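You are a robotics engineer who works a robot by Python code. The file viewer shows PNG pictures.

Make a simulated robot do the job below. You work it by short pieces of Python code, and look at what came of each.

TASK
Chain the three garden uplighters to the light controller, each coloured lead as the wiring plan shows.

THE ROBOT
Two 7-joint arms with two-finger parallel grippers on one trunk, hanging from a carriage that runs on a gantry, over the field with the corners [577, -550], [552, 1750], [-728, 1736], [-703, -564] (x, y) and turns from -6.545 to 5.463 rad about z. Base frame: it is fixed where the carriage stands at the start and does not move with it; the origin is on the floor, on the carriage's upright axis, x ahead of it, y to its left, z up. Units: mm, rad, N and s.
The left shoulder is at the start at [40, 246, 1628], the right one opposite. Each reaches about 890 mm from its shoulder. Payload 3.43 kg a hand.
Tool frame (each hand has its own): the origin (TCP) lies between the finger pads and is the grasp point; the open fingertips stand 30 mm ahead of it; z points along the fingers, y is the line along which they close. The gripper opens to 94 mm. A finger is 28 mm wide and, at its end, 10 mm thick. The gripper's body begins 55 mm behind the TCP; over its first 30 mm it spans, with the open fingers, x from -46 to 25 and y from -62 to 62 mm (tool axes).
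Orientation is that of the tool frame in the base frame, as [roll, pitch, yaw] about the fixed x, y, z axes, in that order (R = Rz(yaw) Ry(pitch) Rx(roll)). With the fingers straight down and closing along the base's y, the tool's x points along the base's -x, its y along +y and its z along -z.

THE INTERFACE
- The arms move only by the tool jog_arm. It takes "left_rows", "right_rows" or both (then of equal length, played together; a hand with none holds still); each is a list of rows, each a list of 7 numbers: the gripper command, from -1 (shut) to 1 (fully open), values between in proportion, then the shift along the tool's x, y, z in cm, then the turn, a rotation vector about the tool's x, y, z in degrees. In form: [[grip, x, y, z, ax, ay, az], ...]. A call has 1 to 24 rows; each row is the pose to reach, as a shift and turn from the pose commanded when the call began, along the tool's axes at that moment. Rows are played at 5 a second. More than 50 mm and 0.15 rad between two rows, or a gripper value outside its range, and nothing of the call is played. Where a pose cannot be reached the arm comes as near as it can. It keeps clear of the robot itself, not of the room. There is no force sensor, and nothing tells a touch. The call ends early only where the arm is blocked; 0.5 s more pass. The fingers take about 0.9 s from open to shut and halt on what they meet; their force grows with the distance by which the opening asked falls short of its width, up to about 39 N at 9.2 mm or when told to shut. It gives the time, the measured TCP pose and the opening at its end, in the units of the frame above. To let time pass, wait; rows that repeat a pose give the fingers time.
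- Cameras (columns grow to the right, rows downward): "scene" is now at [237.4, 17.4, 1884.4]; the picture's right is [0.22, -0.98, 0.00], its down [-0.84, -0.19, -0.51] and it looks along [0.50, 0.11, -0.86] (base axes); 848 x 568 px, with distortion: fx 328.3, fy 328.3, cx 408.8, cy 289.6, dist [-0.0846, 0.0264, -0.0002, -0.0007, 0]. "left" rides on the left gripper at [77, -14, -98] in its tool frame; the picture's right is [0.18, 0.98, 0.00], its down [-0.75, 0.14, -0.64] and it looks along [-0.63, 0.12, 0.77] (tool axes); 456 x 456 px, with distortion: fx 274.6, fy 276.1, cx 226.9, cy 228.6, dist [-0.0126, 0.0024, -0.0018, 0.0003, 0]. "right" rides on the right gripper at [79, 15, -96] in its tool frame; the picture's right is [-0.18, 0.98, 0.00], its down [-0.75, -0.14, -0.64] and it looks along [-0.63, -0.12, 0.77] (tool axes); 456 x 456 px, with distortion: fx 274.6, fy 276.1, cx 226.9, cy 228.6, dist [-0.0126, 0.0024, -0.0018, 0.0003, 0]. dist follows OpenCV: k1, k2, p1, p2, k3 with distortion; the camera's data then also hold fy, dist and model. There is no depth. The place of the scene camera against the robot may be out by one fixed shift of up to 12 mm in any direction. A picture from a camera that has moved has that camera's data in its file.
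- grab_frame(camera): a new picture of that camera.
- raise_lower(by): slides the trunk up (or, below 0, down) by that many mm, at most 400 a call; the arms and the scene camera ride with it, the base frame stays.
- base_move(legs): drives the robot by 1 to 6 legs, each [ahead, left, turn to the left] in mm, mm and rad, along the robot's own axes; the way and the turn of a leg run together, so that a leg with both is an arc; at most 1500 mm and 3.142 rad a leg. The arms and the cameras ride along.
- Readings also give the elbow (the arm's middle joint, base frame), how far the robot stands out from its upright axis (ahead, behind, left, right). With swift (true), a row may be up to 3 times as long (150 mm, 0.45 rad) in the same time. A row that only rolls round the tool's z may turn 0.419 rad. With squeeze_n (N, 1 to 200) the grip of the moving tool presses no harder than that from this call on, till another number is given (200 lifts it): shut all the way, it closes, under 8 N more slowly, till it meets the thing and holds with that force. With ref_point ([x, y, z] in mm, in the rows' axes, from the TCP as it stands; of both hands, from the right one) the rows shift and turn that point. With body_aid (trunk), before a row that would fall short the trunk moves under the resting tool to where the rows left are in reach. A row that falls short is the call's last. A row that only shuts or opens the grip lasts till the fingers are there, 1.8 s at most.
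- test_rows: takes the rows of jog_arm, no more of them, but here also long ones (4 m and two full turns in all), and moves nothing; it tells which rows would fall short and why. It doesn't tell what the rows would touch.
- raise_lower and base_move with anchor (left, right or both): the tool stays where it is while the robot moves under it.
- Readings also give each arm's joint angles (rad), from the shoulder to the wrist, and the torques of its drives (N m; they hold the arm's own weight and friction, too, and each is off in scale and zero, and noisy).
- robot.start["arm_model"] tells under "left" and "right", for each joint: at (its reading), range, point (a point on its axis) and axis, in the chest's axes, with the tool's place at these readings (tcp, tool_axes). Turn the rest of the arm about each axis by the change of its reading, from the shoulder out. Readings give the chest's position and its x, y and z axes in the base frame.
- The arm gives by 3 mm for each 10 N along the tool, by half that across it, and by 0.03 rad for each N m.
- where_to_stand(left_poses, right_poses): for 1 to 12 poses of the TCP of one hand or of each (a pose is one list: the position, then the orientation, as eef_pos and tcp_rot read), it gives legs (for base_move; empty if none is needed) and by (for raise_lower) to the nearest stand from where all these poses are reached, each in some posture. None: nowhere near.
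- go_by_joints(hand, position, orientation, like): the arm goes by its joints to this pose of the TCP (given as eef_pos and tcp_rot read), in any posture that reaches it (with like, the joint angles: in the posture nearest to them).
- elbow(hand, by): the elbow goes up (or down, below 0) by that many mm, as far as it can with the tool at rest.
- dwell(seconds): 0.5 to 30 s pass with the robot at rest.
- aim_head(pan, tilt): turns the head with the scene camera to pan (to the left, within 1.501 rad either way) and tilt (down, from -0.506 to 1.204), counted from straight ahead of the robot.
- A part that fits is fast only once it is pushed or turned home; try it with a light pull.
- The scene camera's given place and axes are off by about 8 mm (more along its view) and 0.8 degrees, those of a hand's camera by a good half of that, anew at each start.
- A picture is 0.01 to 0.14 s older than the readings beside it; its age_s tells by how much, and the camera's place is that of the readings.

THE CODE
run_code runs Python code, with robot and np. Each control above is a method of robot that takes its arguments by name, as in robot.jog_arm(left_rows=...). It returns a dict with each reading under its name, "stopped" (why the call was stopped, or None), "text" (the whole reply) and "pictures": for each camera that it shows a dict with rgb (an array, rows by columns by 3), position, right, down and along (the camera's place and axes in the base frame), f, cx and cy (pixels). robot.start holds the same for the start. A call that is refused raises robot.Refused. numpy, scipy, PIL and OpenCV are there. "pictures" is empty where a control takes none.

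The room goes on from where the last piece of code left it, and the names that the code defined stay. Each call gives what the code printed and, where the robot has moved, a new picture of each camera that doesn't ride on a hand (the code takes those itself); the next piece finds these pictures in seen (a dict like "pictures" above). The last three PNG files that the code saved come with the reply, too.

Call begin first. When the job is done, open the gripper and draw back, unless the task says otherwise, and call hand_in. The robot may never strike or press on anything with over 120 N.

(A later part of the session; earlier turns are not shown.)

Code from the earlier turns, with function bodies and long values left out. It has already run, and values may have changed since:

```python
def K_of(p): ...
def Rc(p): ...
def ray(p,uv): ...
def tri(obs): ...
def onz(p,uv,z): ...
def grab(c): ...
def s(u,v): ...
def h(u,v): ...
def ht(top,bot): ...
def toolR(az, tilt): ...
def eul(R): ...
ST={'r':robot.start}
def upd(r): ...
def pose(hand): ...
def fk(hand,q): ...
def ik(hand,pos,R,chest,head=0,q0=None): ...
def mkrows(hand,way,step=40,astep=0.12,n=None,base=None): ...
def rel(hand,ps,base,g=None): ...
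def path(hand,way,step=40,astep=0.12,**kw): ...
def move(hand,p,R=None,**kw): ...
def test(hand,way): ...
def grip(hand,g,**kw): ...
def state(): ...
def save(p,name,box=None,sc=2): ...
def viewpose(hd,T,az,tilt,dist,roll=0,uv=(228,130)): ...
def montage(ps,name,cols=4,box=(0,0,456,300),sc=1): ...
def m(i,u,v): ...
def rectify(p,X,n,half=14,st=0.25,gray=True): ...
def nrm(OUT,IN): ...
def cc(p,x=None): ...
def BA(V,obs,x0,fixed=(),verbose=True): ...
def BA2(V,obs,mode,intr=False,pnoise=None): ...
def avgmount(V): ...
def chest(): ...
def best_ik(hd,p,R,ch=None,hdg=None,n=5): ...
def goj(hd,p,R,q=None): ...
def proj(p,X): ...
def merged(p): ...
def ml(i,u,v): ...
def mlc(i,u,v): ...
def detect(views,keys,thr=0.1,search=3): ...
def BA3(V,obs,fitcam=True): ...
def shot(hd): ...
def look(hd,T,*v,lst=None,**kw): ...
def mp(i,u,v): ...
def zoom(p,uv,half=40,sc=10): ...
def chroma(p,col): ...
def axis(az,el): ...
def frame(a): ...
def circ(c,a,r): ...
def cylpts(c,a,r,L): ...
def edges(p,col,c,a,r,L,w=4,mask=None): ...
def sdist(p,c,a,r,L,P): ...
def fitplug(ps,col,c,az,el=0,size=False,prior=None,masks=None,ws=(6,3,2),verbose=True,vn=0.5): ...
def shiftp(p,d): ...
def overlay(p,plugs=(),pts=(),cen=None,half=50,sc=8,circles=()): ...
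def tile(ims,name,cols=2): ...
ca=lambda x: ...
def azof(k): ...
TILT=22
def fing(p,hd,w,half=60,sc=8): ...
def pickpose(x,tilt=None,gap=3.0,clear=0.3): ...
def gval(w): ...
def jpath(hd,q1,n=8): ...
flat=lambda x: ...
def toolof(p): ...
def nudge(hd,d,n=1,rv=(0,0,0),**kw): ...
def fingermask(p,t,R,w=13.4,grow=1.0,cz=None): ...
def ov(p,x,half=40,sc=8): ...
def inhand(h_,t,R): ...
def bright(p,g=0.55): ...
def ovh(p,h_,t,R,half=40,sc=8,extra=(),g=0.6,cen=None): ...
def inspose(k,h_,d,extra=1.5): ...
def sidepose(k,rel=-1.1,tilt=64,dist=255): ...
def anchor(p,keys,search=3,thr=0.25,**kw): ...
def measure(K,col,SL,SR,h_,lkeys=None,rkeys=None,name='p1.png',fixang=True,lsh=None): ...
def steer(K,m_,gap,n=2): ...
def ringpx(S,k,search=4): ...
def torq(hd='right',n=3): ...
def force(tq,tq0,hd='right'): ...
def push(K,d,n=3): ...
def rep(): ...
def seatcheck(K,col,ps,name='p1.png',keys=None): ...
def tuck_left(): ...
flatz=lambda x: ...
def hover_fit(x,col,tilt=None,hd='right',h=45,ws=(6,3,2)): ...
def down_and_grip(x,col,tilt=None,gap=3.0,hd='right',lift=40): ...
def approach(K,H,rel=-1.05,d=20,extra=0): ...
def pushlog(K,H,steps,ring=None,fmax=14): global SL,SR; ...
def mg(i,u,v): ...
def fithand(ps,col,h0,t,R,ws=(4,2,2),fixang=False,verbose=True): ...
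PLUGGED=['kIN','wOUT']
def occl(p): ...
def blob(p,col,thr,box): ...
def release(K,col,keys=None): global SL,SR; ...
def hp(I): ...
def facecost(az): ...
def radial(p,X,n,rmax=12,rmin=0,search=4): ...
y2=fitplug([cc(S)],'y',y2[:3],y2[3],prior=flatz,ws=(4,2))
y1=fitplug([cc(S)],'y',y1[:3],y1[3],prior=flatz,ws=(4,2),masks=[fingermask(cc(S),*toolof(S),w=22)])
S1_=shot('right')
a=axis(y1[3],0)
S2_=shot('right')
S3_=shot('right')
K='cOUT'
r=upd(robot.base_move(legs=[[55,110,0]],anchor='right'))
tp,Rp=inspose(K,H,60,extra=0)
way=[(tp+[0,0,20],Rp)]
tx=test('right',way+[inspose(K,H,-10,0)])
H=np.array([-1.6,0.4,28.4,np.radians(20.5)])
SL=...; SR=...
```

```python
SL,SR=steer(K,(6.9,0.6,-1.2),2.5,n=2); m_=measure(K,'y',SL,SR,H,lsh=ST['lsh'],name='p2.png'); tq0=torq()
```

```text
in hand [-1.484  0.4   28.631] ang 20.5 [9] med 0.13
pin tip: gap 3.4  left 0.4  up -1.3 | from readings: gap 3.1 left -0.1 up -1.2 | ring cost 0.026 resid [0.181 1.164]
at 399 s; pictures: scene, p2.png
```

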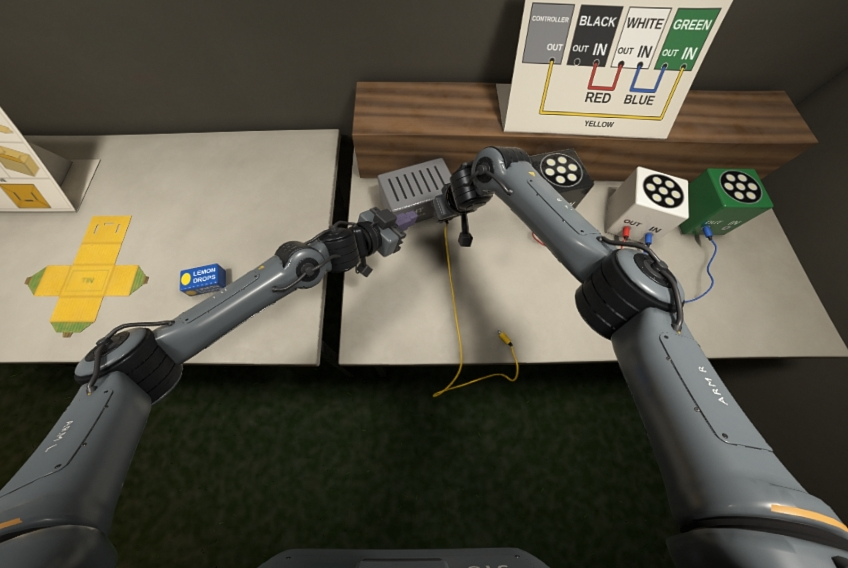

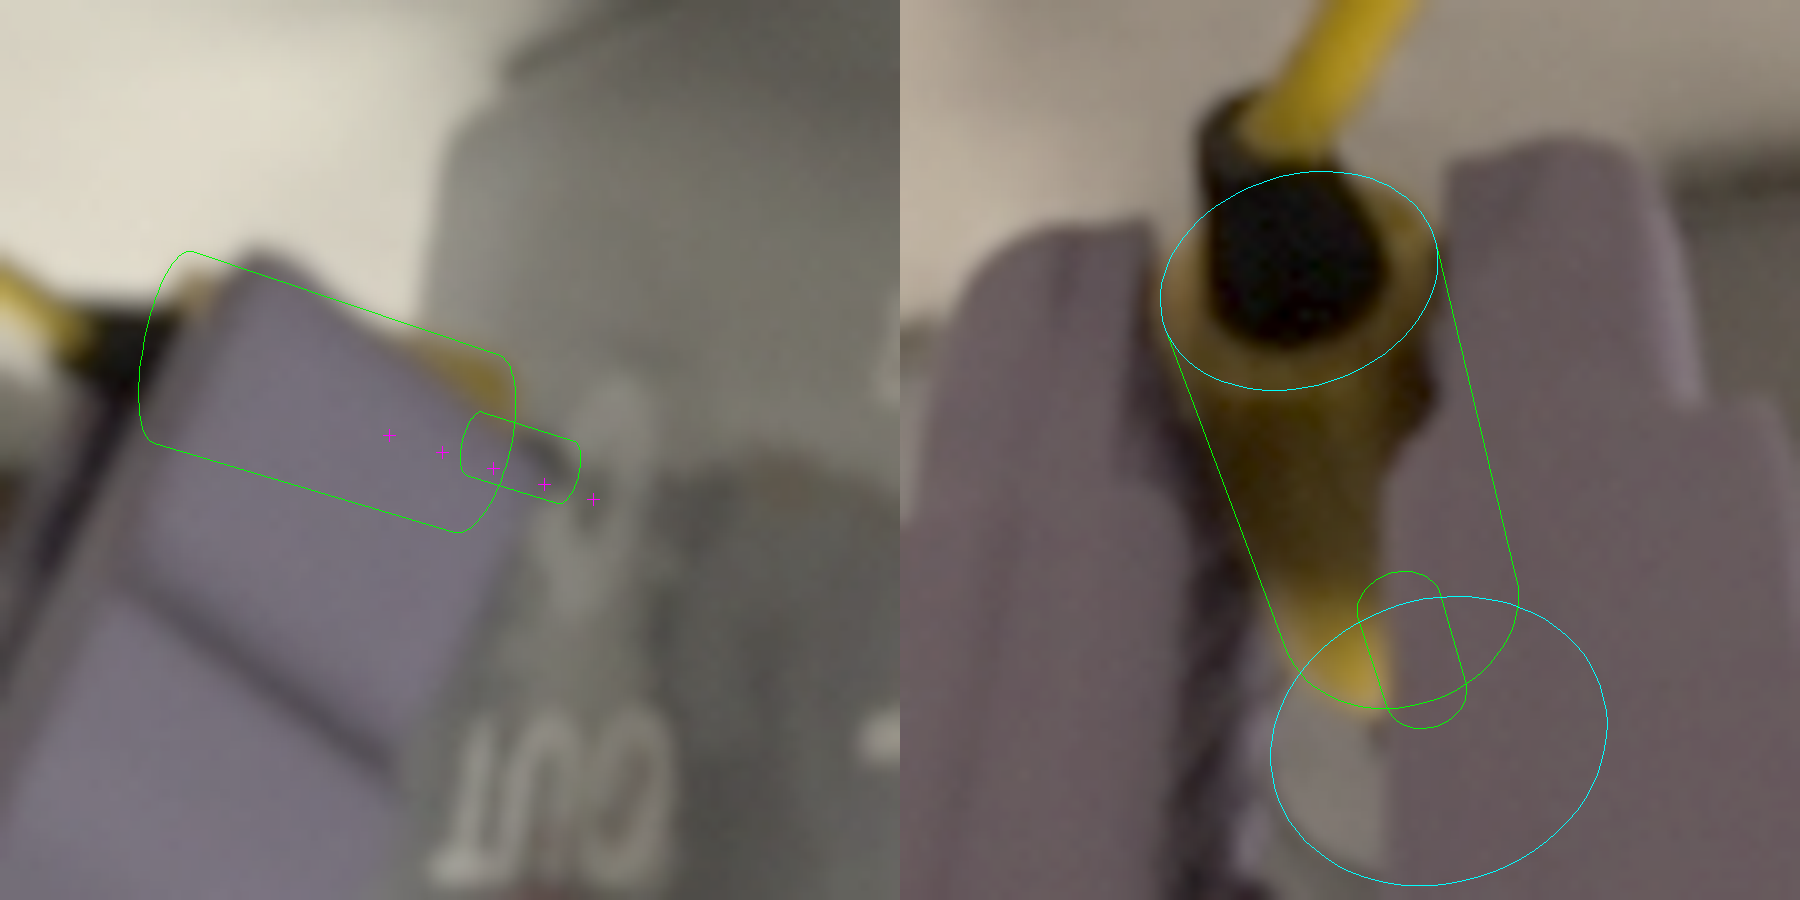

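```python
SL,SR=steer(K,(3.3,0.3,-1.0),1.8,n=1); m_=measure(K,'y',SL,SR,H,lsh=ST['lsh'],name='p2.png'); tq0=torq()
if abs(m_[1])<0.9 and -1.1<m_[2]<0.6: pushlog(K,H,[5,4,3,3])
```

```text
in hand [-0.843  0.4   28.589] ang 20.5 [9] med 0.21
pin tip: gap 1.2  left 0.2  up 0.5 | from readings: gap 0.4 left -0.1 up 0.9 | ring cost 0.029 resid [0.094 0.595]
step  5.0  F along   2.4 left -1.1 up -0.8 | gap  -2.7 left  0.2 up -0.2 | w 13.5 [323.93  187.143]
step  4.0  F along   4.2 left -0.2 up  2.3 | gap  -4.1 left  0.6 up -0.2 | w 13.5 [324.597 185.159]
step  3.0  F along   5.6 left -0.1 up -1.3 | gap  -8.2 left -0.0 up  0.3 | w 13.5 [325.398 181.605]
step  3.0  F along   6.4 left  0.2 up  0.5 | gap -10.1 left -0.2 up  0.6 | w 13.5 [325.686 179.849]
at 409 s; pictures: scene, p2.png, p1.png
```

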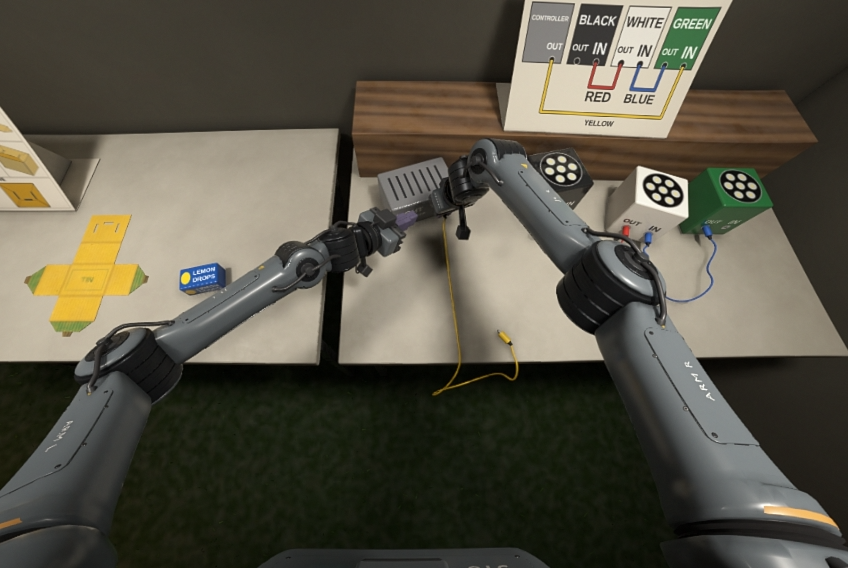

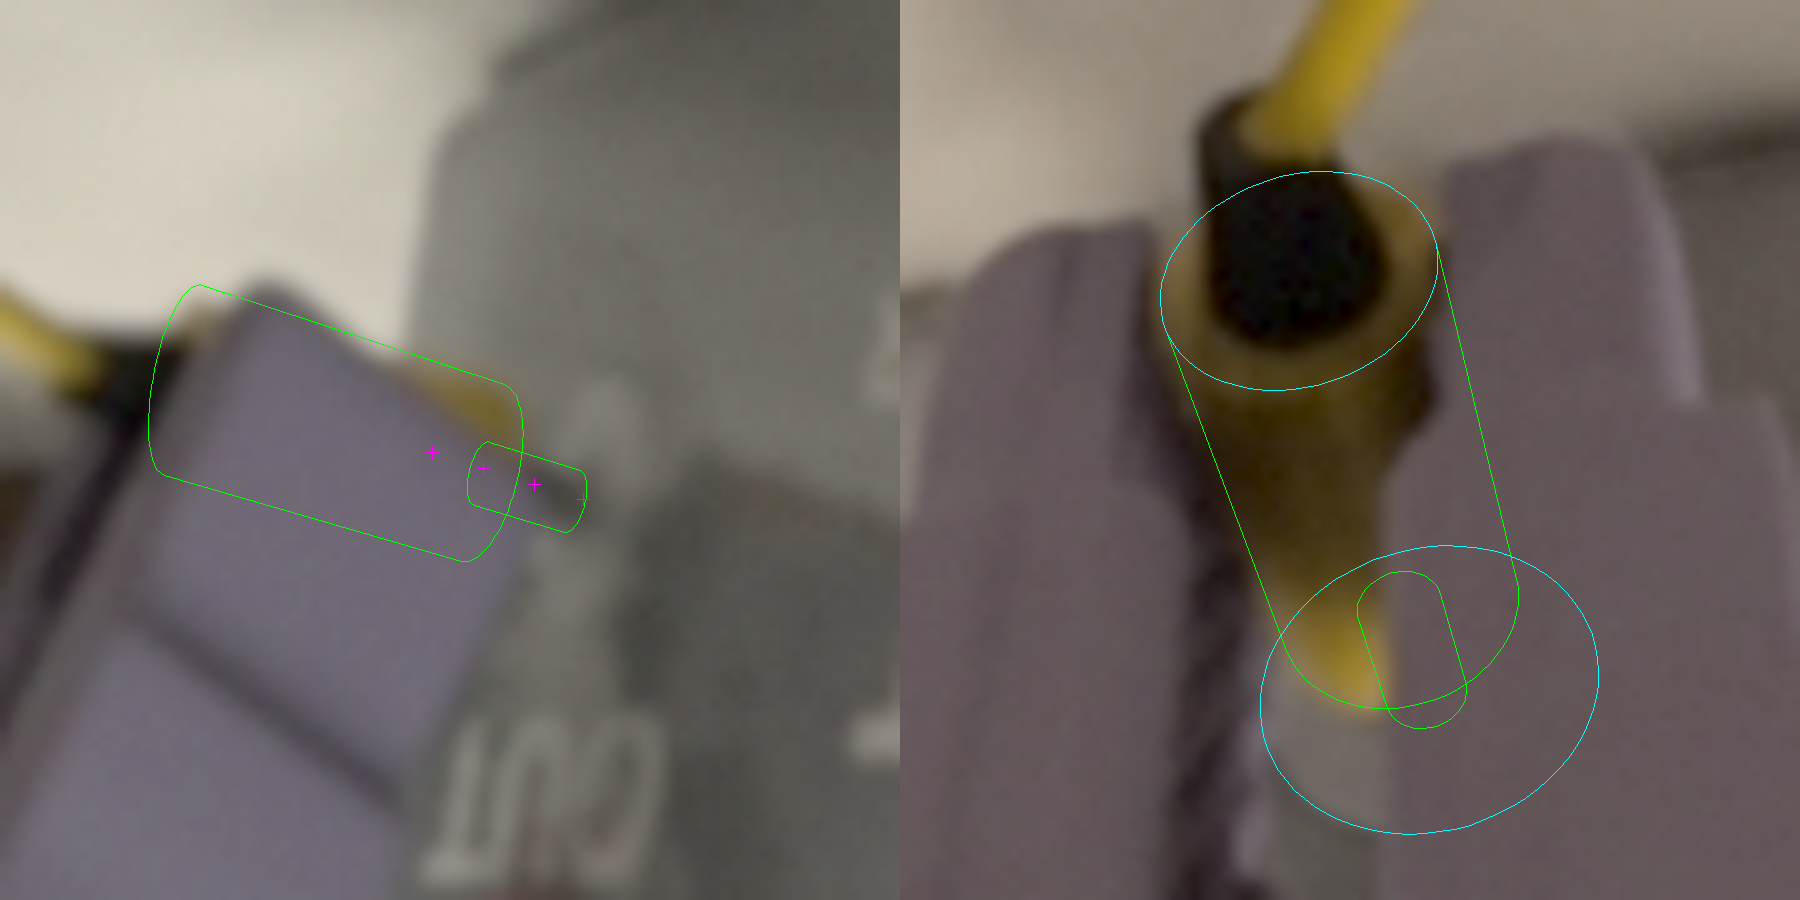

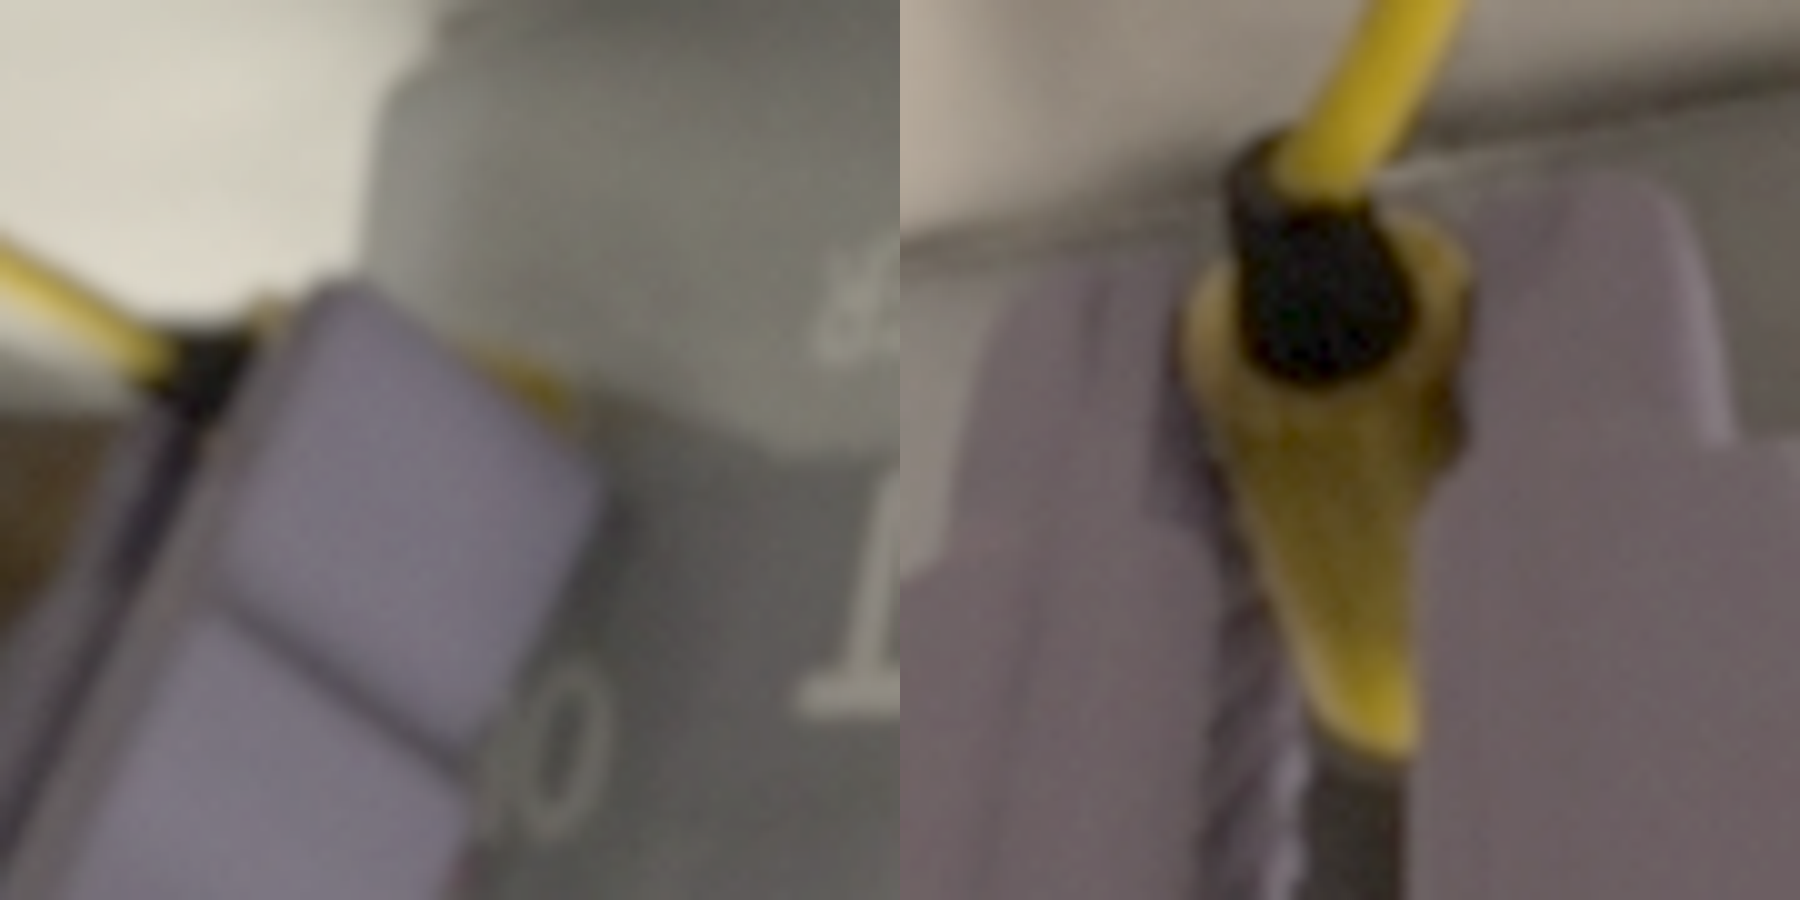

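```python
pushlog(K,H,[1.5,-5,-3.5,2.5])
PLUGGED.append(K); release(K,'y')
```

```text
step  1.5  F along   8.7 left -0.6 up -0.5 | gap  -9.8 left -0.4 up -0.3 | w 13.5 [325.869 179.616]
step -5.0  F along   1.9 left -0.7 up -0.2 | gap -10.3 left -0.1 up  0.4 | w 13.5 [325.808 179.795]
step -3.5  F along  -4.7 left  0.7 up  4.2 | gap -10.2 left -0.3 up  0.7 | w 13.5 [325.917 179.509]
step  2.5  F along   0.6 left  0.1 up -1.1 | gap  -9.9 left -0.8 up  0.4 | w 13.5 [325.939 179.781]
open 31.3
   right cOUT shift px [0.421 0.418] 0.188
plug c [963.836 200.421 897.146] az 0.335 el -0.024 r 7.00 L 27.60 n [48, 48] med 0.18 shifts [ 0.024  0.028 -0.013 -0.033]
front face gap 1.31
at 418 s; pictures: scene, p1.png
```

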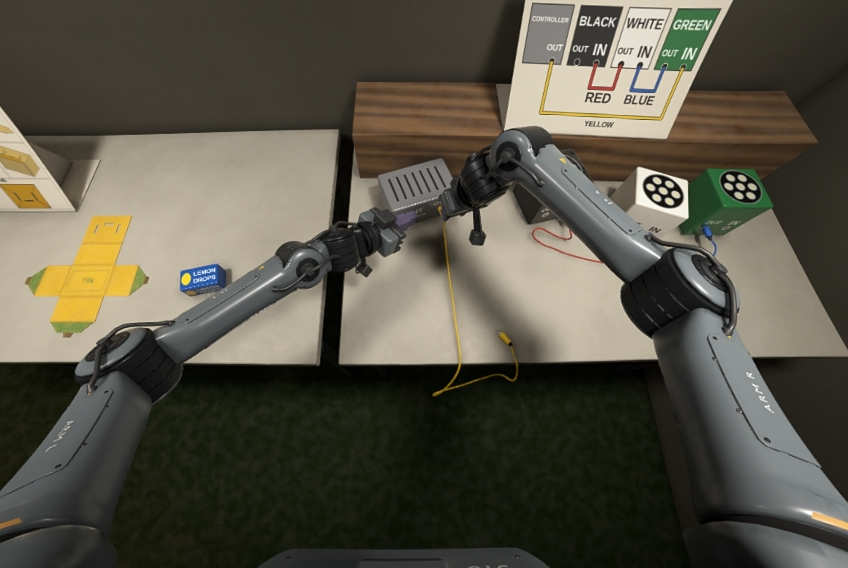

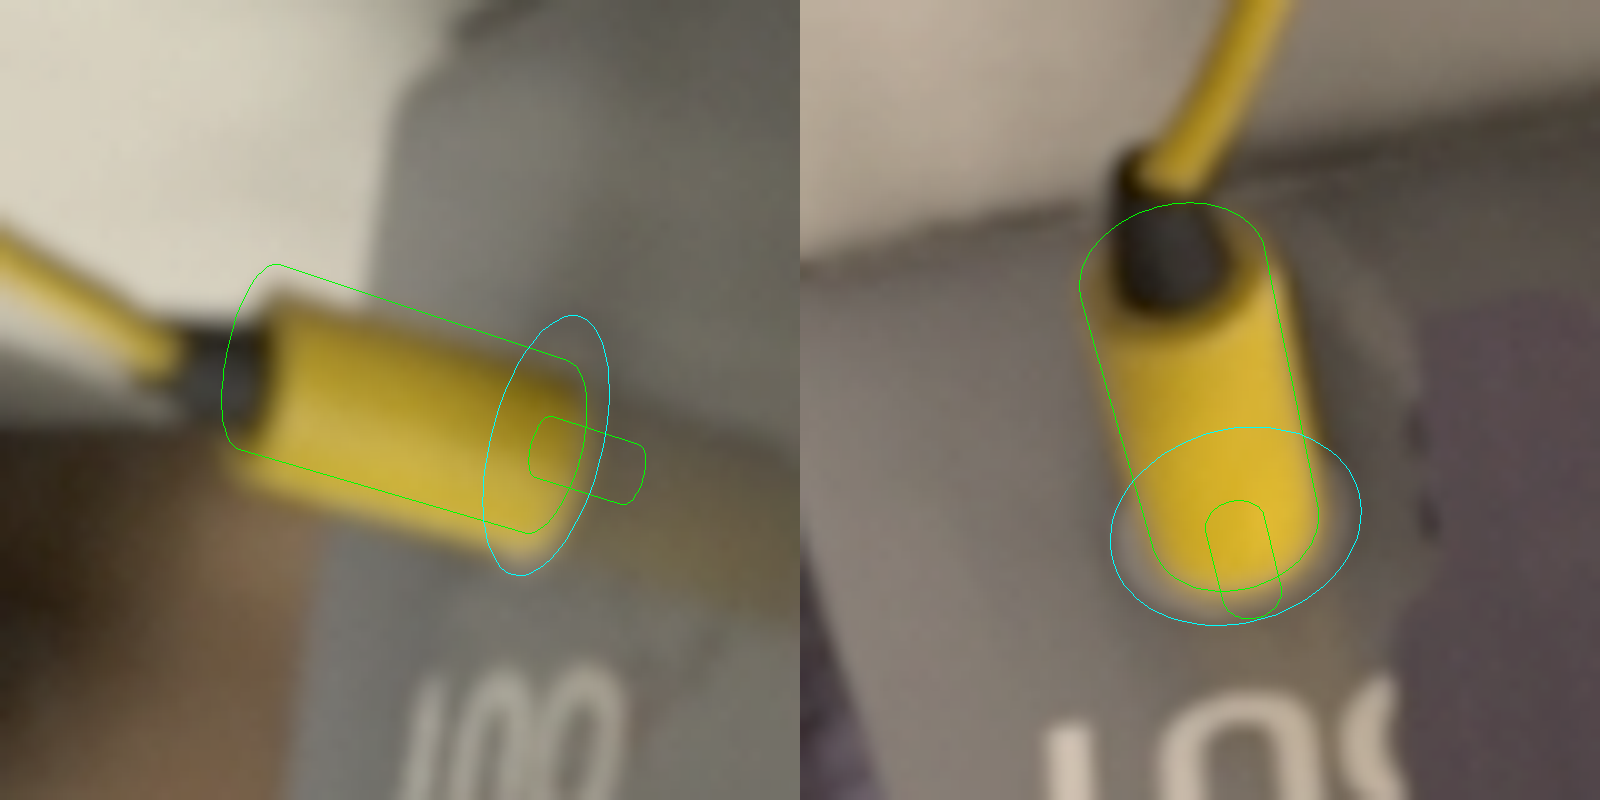

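```python
tuck_left()
move('right',[780,150,1030],toolR(0.6,TILT))
r=upd(robot.base_move(legs=[[-60,-160,0]]))
t,R=pickpose(y2,clear=0); way=[(t+[0,0,110],R)]; tx=test('right',way+[(t,R)]); print(tx)
if tx.startswith('every'):
    path('right',way); upd(robot.dwell(seconds=0.5)); S=shot('right')
    y2=fitplug([cc(S)],'y',y2[:3],y2[3],prior=flatz,ws=(8,5,3,2)); im=overlay(cc(S),[ca(y2)],half=60,sc=7)
    y2,S=hover_fit(y2,'y'); tile([im,overlay(cc(S),[ca(y2)],half=60,sc=7)],'p1.png'); state()
```

```text
every row is in reach
plug c [646.405  61.859 858.189] az 0.690 el -0.000 r 7.00 L 27.60 n [65] med 0.18 shifts [ 0.001 -0.024]
plug c [645.368  62.665 858.162] az 0.685 el -0.000 r 6.99 L 27.60 n [62] med 0.2 shifts [-0.003 -0.068]
time 427.3; robot x, y, heading [200.6, 127.1, 0.009]; chest position [202.6, 128.2, 1363.9]; stands out [466.0, 94.0, 648.0, 491.0]; 
left [603.1, 529.7, 1097.4] [3.136, 0.844, 2.531] 0.1 q [0.658, 1.869, -1.19, 2.218, -0.202, 0.106, 1.332] elb [203.8, 706.1, 1429.1]
right [633.9, 55.1, 930.6] [-3.14, 0.388, -2.448] 31.3 q [0.97, 0.637, -1.442, 1.897, -1.058, -0.681, 1.843] elb [487.9, -290.2, 1203.6]
at 427 s; pictures: scene, p1.png
```

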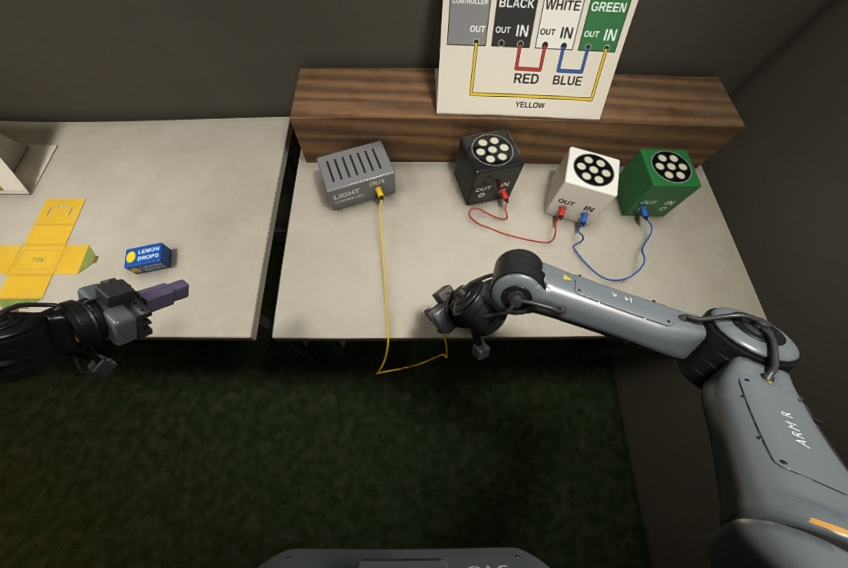

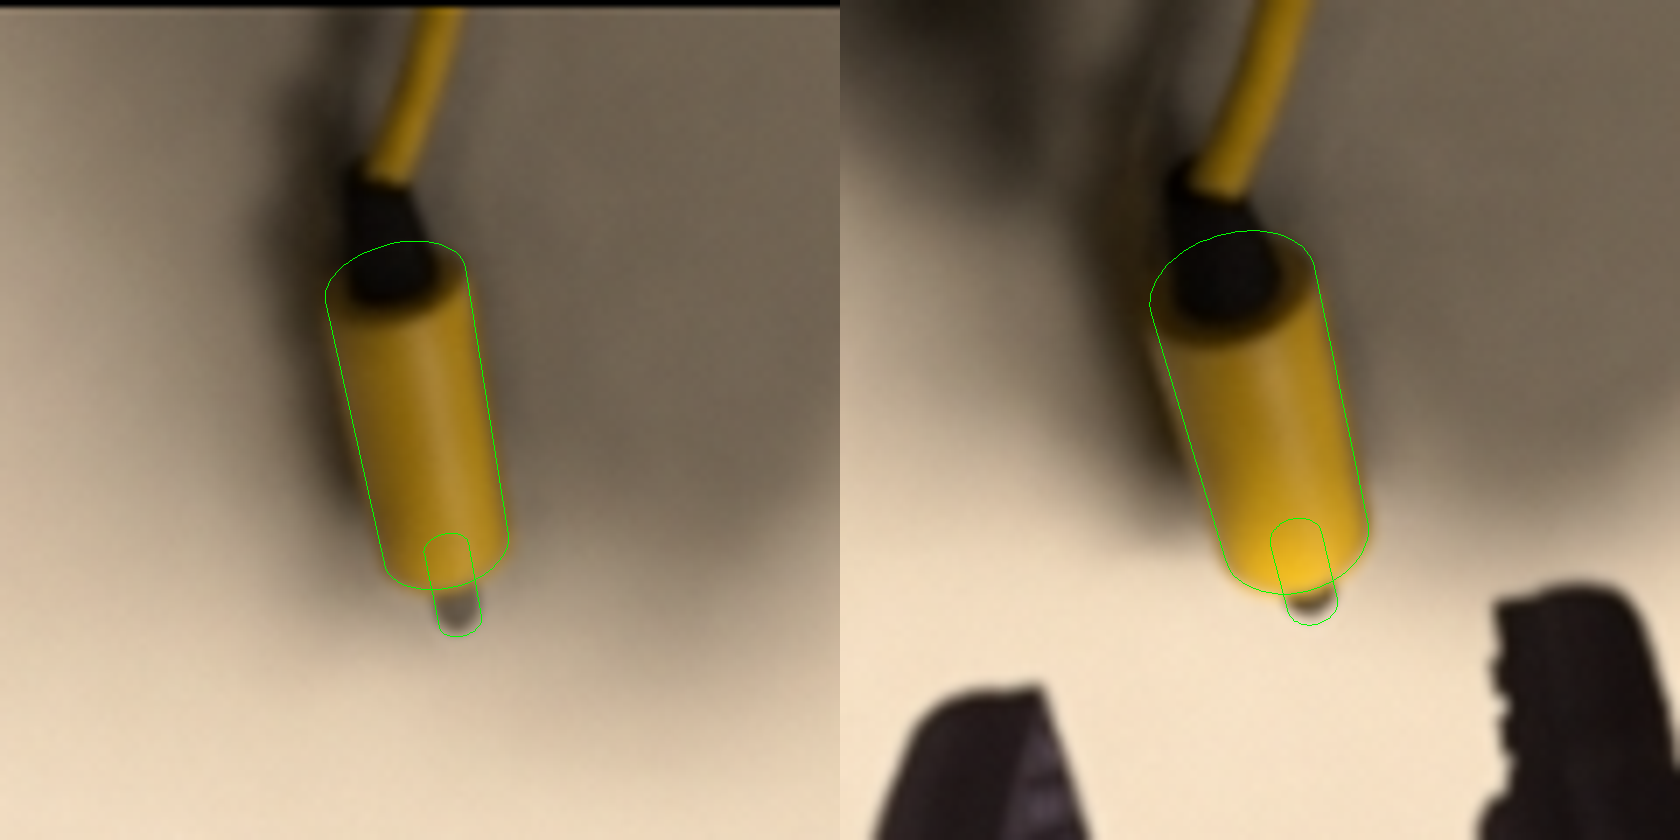

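```python
down_and_grip(y2,'y',gap=3.5,lift=30)
if 11.5<ST['r']['right_grip_width']<14.5:
    way=[(np.array([710,20,960]),toolR(0.5,TILT)),(np.array([720,-150,965]),toolR(0.2,TILT))]
    tx=test('right',way); print(tx)
    if tx.startswith('every'):
        path('right',way,step=12,astep=0.06)
        r=upd(robot.base_move(legs=[[55,-230,0]],anchor='right')); state()
```

```text
plug c [645.502  62.816 858.294] az 0.685 el 0.000 r 7.02 L 27.60 n [67] med 0.15 shifts [0.008 0.123]
at [633.67   54.127 883.571] wanted [634.728  54.005 884.06 ]
grip 13.4
lifted 13.4
every row is in reach
time 444.1; robot x, y, heading [257.9, -102.6, 0.002]; chest position [259.0, -100.3, 1362.7]; stands out [488.0, 94.0, 648.0, 426.0]; 
left [661.1, 298.2, 1099.3] [3.135, 0.843, 2.529] 0.1 q [0.66, 1.871, -1.189, 2.22, -0.204, 0.106, 1.333] elb [257.6, 474.1, 1425.6]
right [720.1, -153.9, 964.9] [3.133, 0.386, -2.948] 13.4 q [1.044, 0.429, -1.382, 1.794, -1.4, -0.81, 2.566] elb [582.3, -458.4, 1208.1]
at 444 s; pictures: scene, p1.png
```

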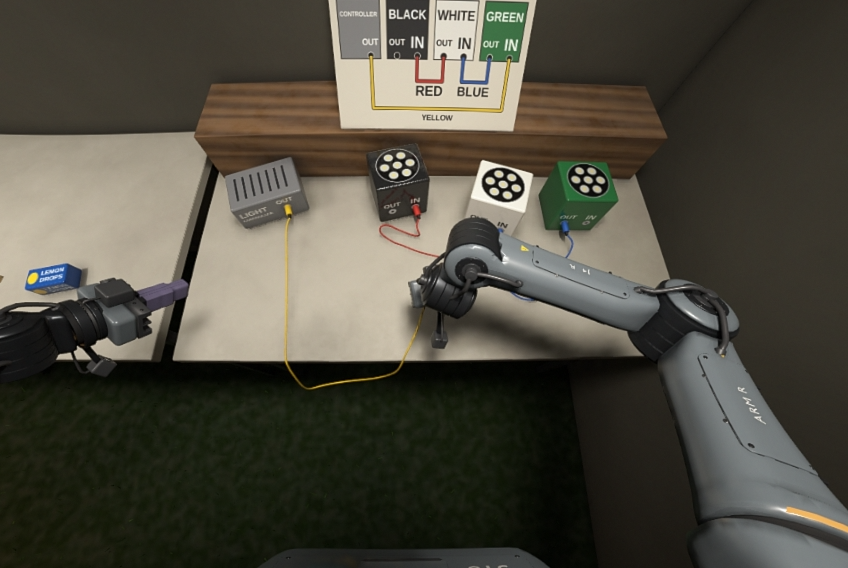

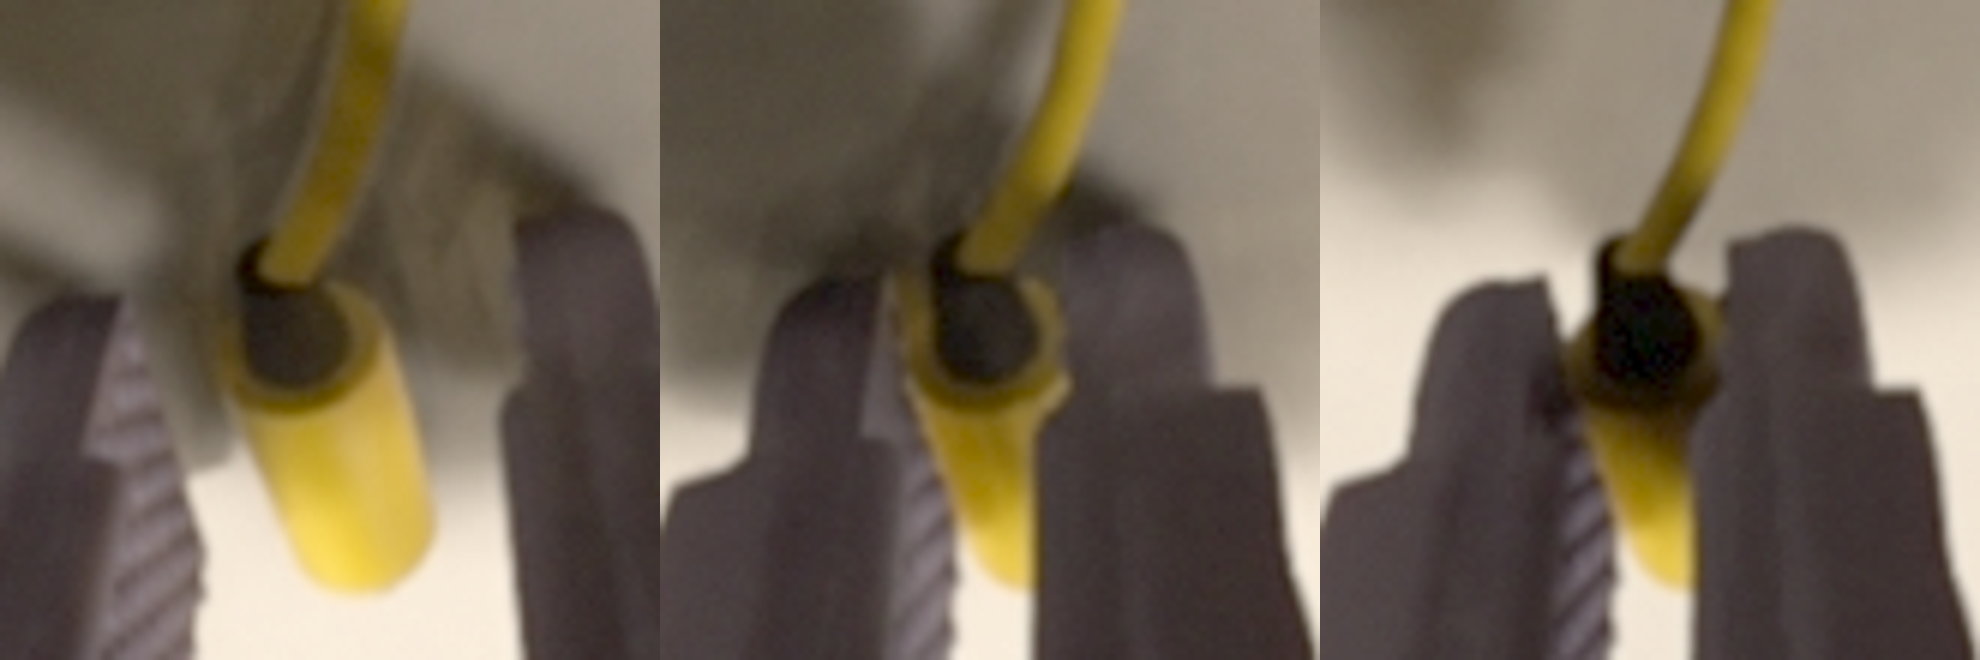

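```python
K='gIN'; H=np.array([-5.2,0.7,29.1,np.radians(21)])
way=[(np.array([720,-400,970]),toolR(0.1,TILT))]; tx=test('right',way); print(tx)
if tx.startswith('every'):
    path('right',way,step=12,astep=0.06)
    r=upd(robot.base_move(legs=[[5,-100,0]],anchor='right')); save(grab('scene'),'p2.png',box=(130,130,700,440),sc=2)
    way=[(np.array([780,-530,965]),toolR(0.05,TILT))]; tx=test('right',way); print(tx)
    if tx.startswith('every'):
        path('right',way,step=12,astep=0.06); state()
        r=upd(robot.elbow(hand='right',by=-100)); state()
```

```text
every row is in reach
every row is in reach
time 455.2; robot x, y, heading [267.1, -202.0, 0.002]; chest position [264.9, -201.4, 1366.2]; stands out [540.0, 94.0, 648.0, 602.0]; 
left [667.8, 199.6, 1097.9] [3.135, 0.843, 2.529] 0.1 q [0.656, 1.866, -1.194, 2.217, -0.199, 0.105, 1.328] elb [270.0, 378.1, 1427.5]
right [780.0, -531.9, 965.3] [-3.14, 0.386, -3.095] 13.4 q [1.066, 1.066, -1.391, 1.784, -1.002, -0.494, 2.053] elb [474.2, -728.9, 1278.2]
time 456.7; robot x, y, heading [267.1, -202.0, 0.002]; chest position [263.5, -200.2, 1363.4]; stands out [540.0, 94.0, 648.0, 582.0]; 
left [667.6, 199.6, 1097.9] [3.135, 0.843, 2.529] 0.1 q [0.658, 1.871, -1.19, 2.22, -0.204, 0.106, 1.332] elb [268.3, 375.4, 1430.8]
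right [778.5, -530.5, 964.6] [-3.14, 0.386, -3.095] 13.4 q [0.532, 0.892, -0.602, 1.744, -1.288, -0.714, 1.854] elb [441.8, -698.8, 1179.3]
at 457 s; pictures: scene, p2.png
```

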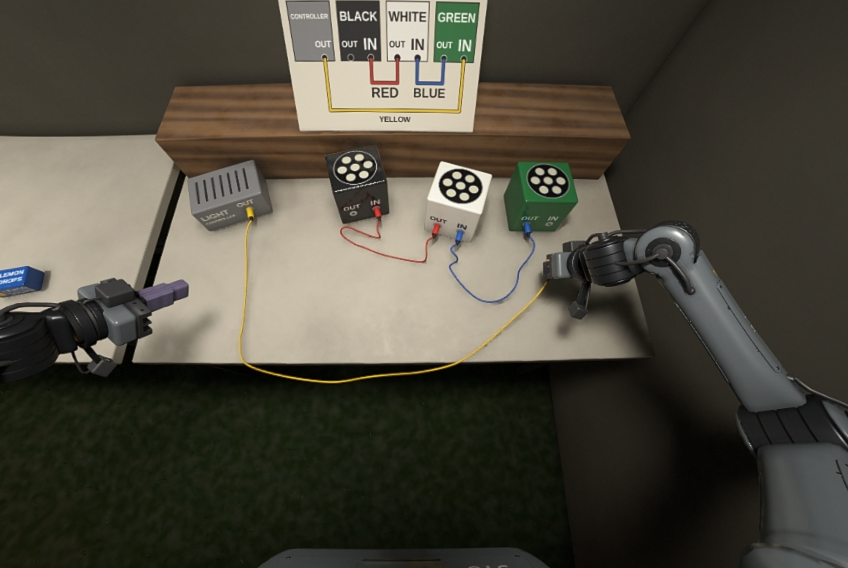

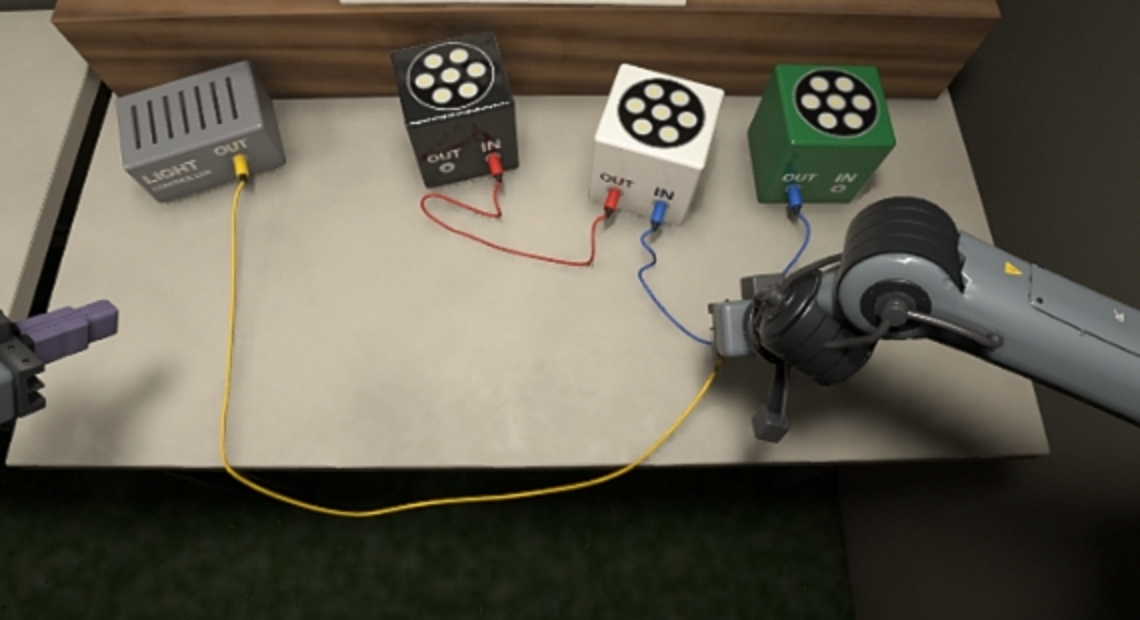

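```python
tp,Rp=inspose(K,H,60,extra=0); way=[(tp+[0,0,25],Rp)]; tx=test('right',way+[inspose(K,H,-10,0)]); print(tp,tx)
if tx.startswith('every'):
    path('right',way,step=10,astep=0.06)
    r=upd(robot.elbow(hand='right',by=-40)); state()
    r=upd(robot.base_move(legs=[[0,-105,0]],anchor='right')); state()
    t,R=pose('right'); tip=t+R[:,2]*28
    move('left',[700,-170,1040],toolR(-1.1,58))
    VF=[]; look('left',tip,azof(K)-1.35,64,255,0,lst=VF,uv=(228,100)); state()
    SR=shot('right'); t,R=toolof(SR); CF=[cc(VF[0]),cc(SR)]
    fithand(CF[:1],'y',H,t,R); Hn=fithand(CF[:1],'y',H,t,R,fixang=True); tile([ovh(CF[0],Hn,t,R,sc=10),ovh(CF[1],H,t,R,sc=10)],'p1.png')
```

```text
[ 836.744 -572.291  921.104] every row is in reach
time 460.2; robot x, y, heading [267.1, -202.0, 0.002]; chest position [264.5, -200.8, 1364.6]; stands out [598.0, 94.0, 648.0, 528.0]; 
left [667.8, 199.2, 1098.0] [3.135, 0.843, 2.529] 0.1 q [0.658, 1.869, -1.192, 2.218, -0.202, 0.105, 1.332] elb [268.3, 375.4, 1430.8]
right [838.8, -572.1, 947.8] [3.138, 0.371, -3.124] 13.4 q [0.517, 0.675, -0.325, 1.401, -1.285, -0.841, 1.478] elb [463.6, -649.4, 1146.3]
time 463.0; robot x, y, heading [259.5, -305.5, -0.002]; chest position [263.6, -306.0, 1363.7]; stands out [598.0, 94.0, 648.0, 480.0]; 
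left [668.0, 93.9, 1099.1] [3.135, 0.843, 2.528] 0.1 q [0.658, 1.869, -1.192, 2.218, -0.202, 0.105, 1.332] elb [267.9, 274.6, 1429.0]
right [838.7, -572.1, 947.5] [3.138, 0.371, -3.124] 13.4 q [0.557, 0.513, -0.415, 1.463, -1.347, -1.005, 1.669] elb [488.0, -707.0, 1125.9]
(np.float64(-1.3337135267982627), 64, 255, 0) [ 821.033 -447.535  998.161] [0.934, 0.258, -1.309, 1.258, -0.485, 0.084, 0.836] [578.4, -2.8, 1171.5]
time 467.5; robot x, y, heading [259.5, -305.6, -0.002]; chest position [264.0, -306.4, 1363.7]; stands out [598.0, 94.0, 382.0, 480.0]; 
left [821.9, -446.8, 998.3] [-3.136, 1.119, 1.809] 0.1 q [0.934, 0.258, -1.309, 1.258, -0.485, 0.084, 0.836] elb [578.4, -2.8, 1171.5]
right [838.4, -572.3, 946.8] [3.138, 0.371, -3.124] 13.4 q [0.557, 0.513, -0.415, 1.463, -1.347, -1.004, 1.667] elb [487.4, -710.4, 1122.6]
in hand [-5.195  0.7   30.839] ang 16.8 [20] med 0.19
in hand [-5.118  0.7   30.322] ang 21.0 [18] med 0.44
at 468 s; pictures: scene, p1.png
```

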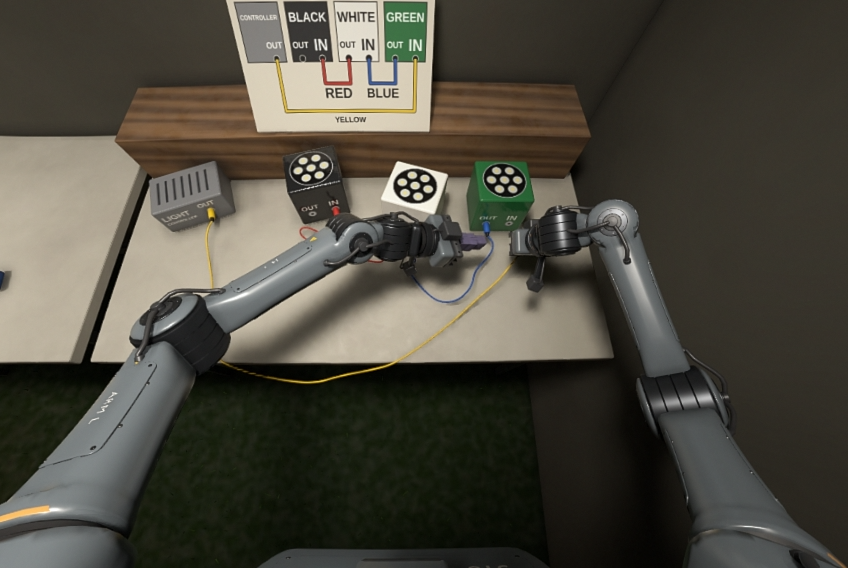

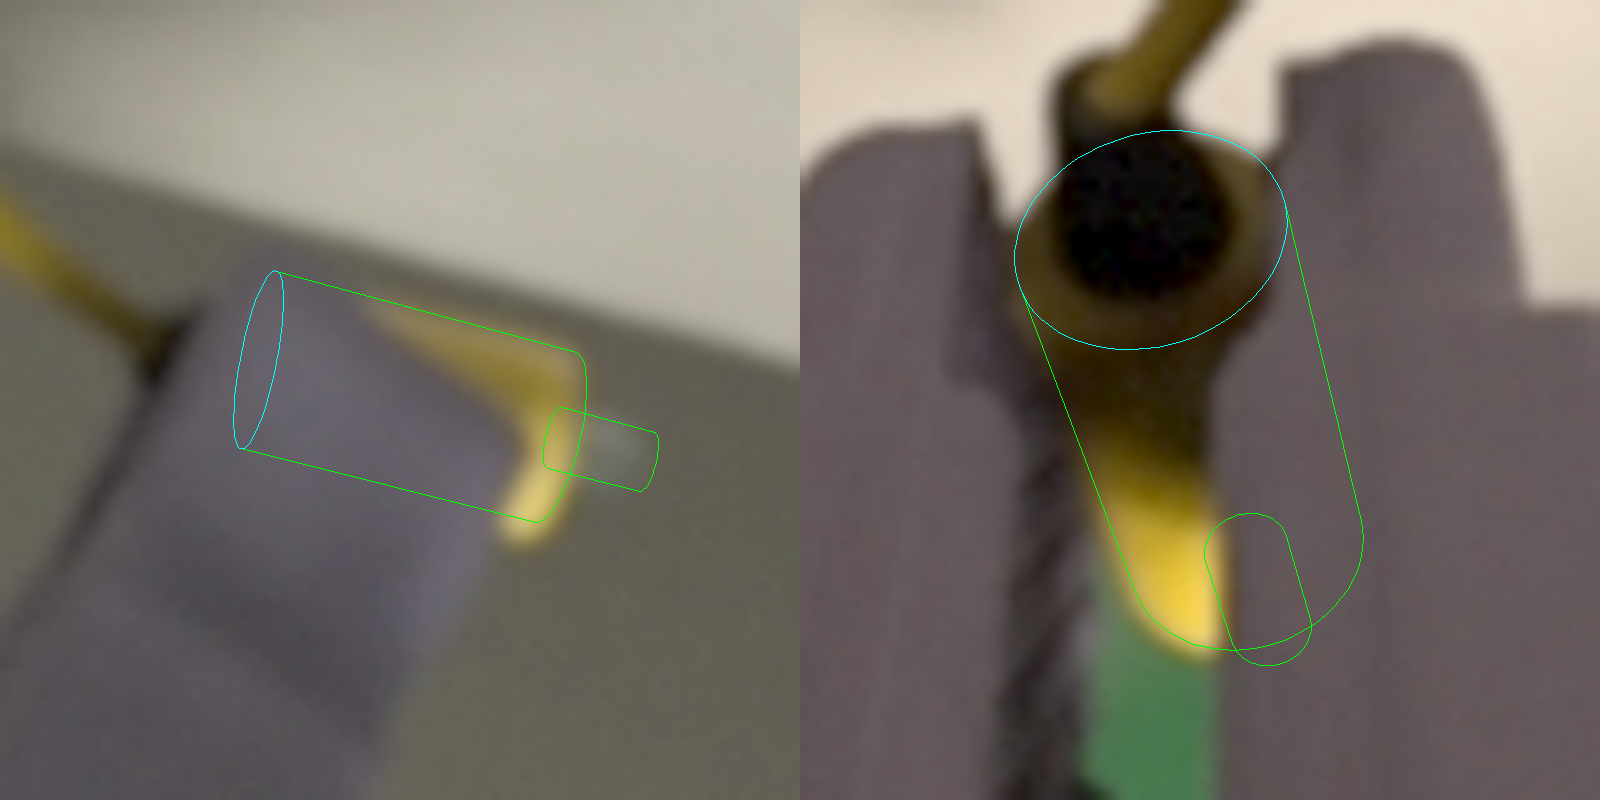

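```python
H=np.array([-5.1,0.6,29.3,np.radians(20.5)])
SL,SR=approach(K,H,-1.1)
if SL is not None:
    montage([SL,SR],'p3.png',cols=2,sc=2); m_=measure(K,'y',SL,SR,H,lkeys=[K],name='p2.png')
    if abs(m_[1])<3 and abs(m_[2])<3:
        SL,SR=steer(K,(m_[0],m_[1],m_[2]+0.5),8,n=4); m_=measure(K,'y',SL,SR,H,lkeys=[K])
```

```text
[ 869.105 -456.583  972.556] every row is in reach every row is in reach
time 470.3; robot x, y, heading [259.5, -305.6, -0.002]; chest position [264.0, -306.4, 1363.7]; stands out [636.0, 94.0, 351.0, 465.0]; 
left [868.0, -454.0, 972.9] [3.141, 1.114, 2.061] 0.1 q [0.874, 0.161, -1.274, 1.121, -0.33, -0.072, 0.845] elb [571.2, -35.9, 1154.7]
right [875.6, -572.2, 922.5] [3.14, 0.362, -3.123] 13.4 q [0.635, 0.471, -0.49, 1.257, -1.145, -0.963, 1.464] elb [509.1, -694.0, 1131.8]
   left gIN shift px [ 0.548 -0.042] 0.03
in hand [-5.144  0.6   29.72 ] ang 20.5 [12] med 0.23
pin tip: gap 21.1  left 0.2  up 1.0 | from readings: gap 21.1 left -0.3 up 1.2 | ring cost 0.196 resid [0.006 0.038]
   left gIN shift px [0.575 0.133] 0.044
in hand [-4.87   0.6   29.243] ang 20.5 [9] med 0.18
pin tip: gap 7.3  left -0.6  up -0.7 | from readings: gap 6.6 left -1.4 up -0.9 | ring cost 0.176 resid [-0.137 -0.894]
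at 472 s; pictures: scene, p3.png, p2.png, p1.png
```

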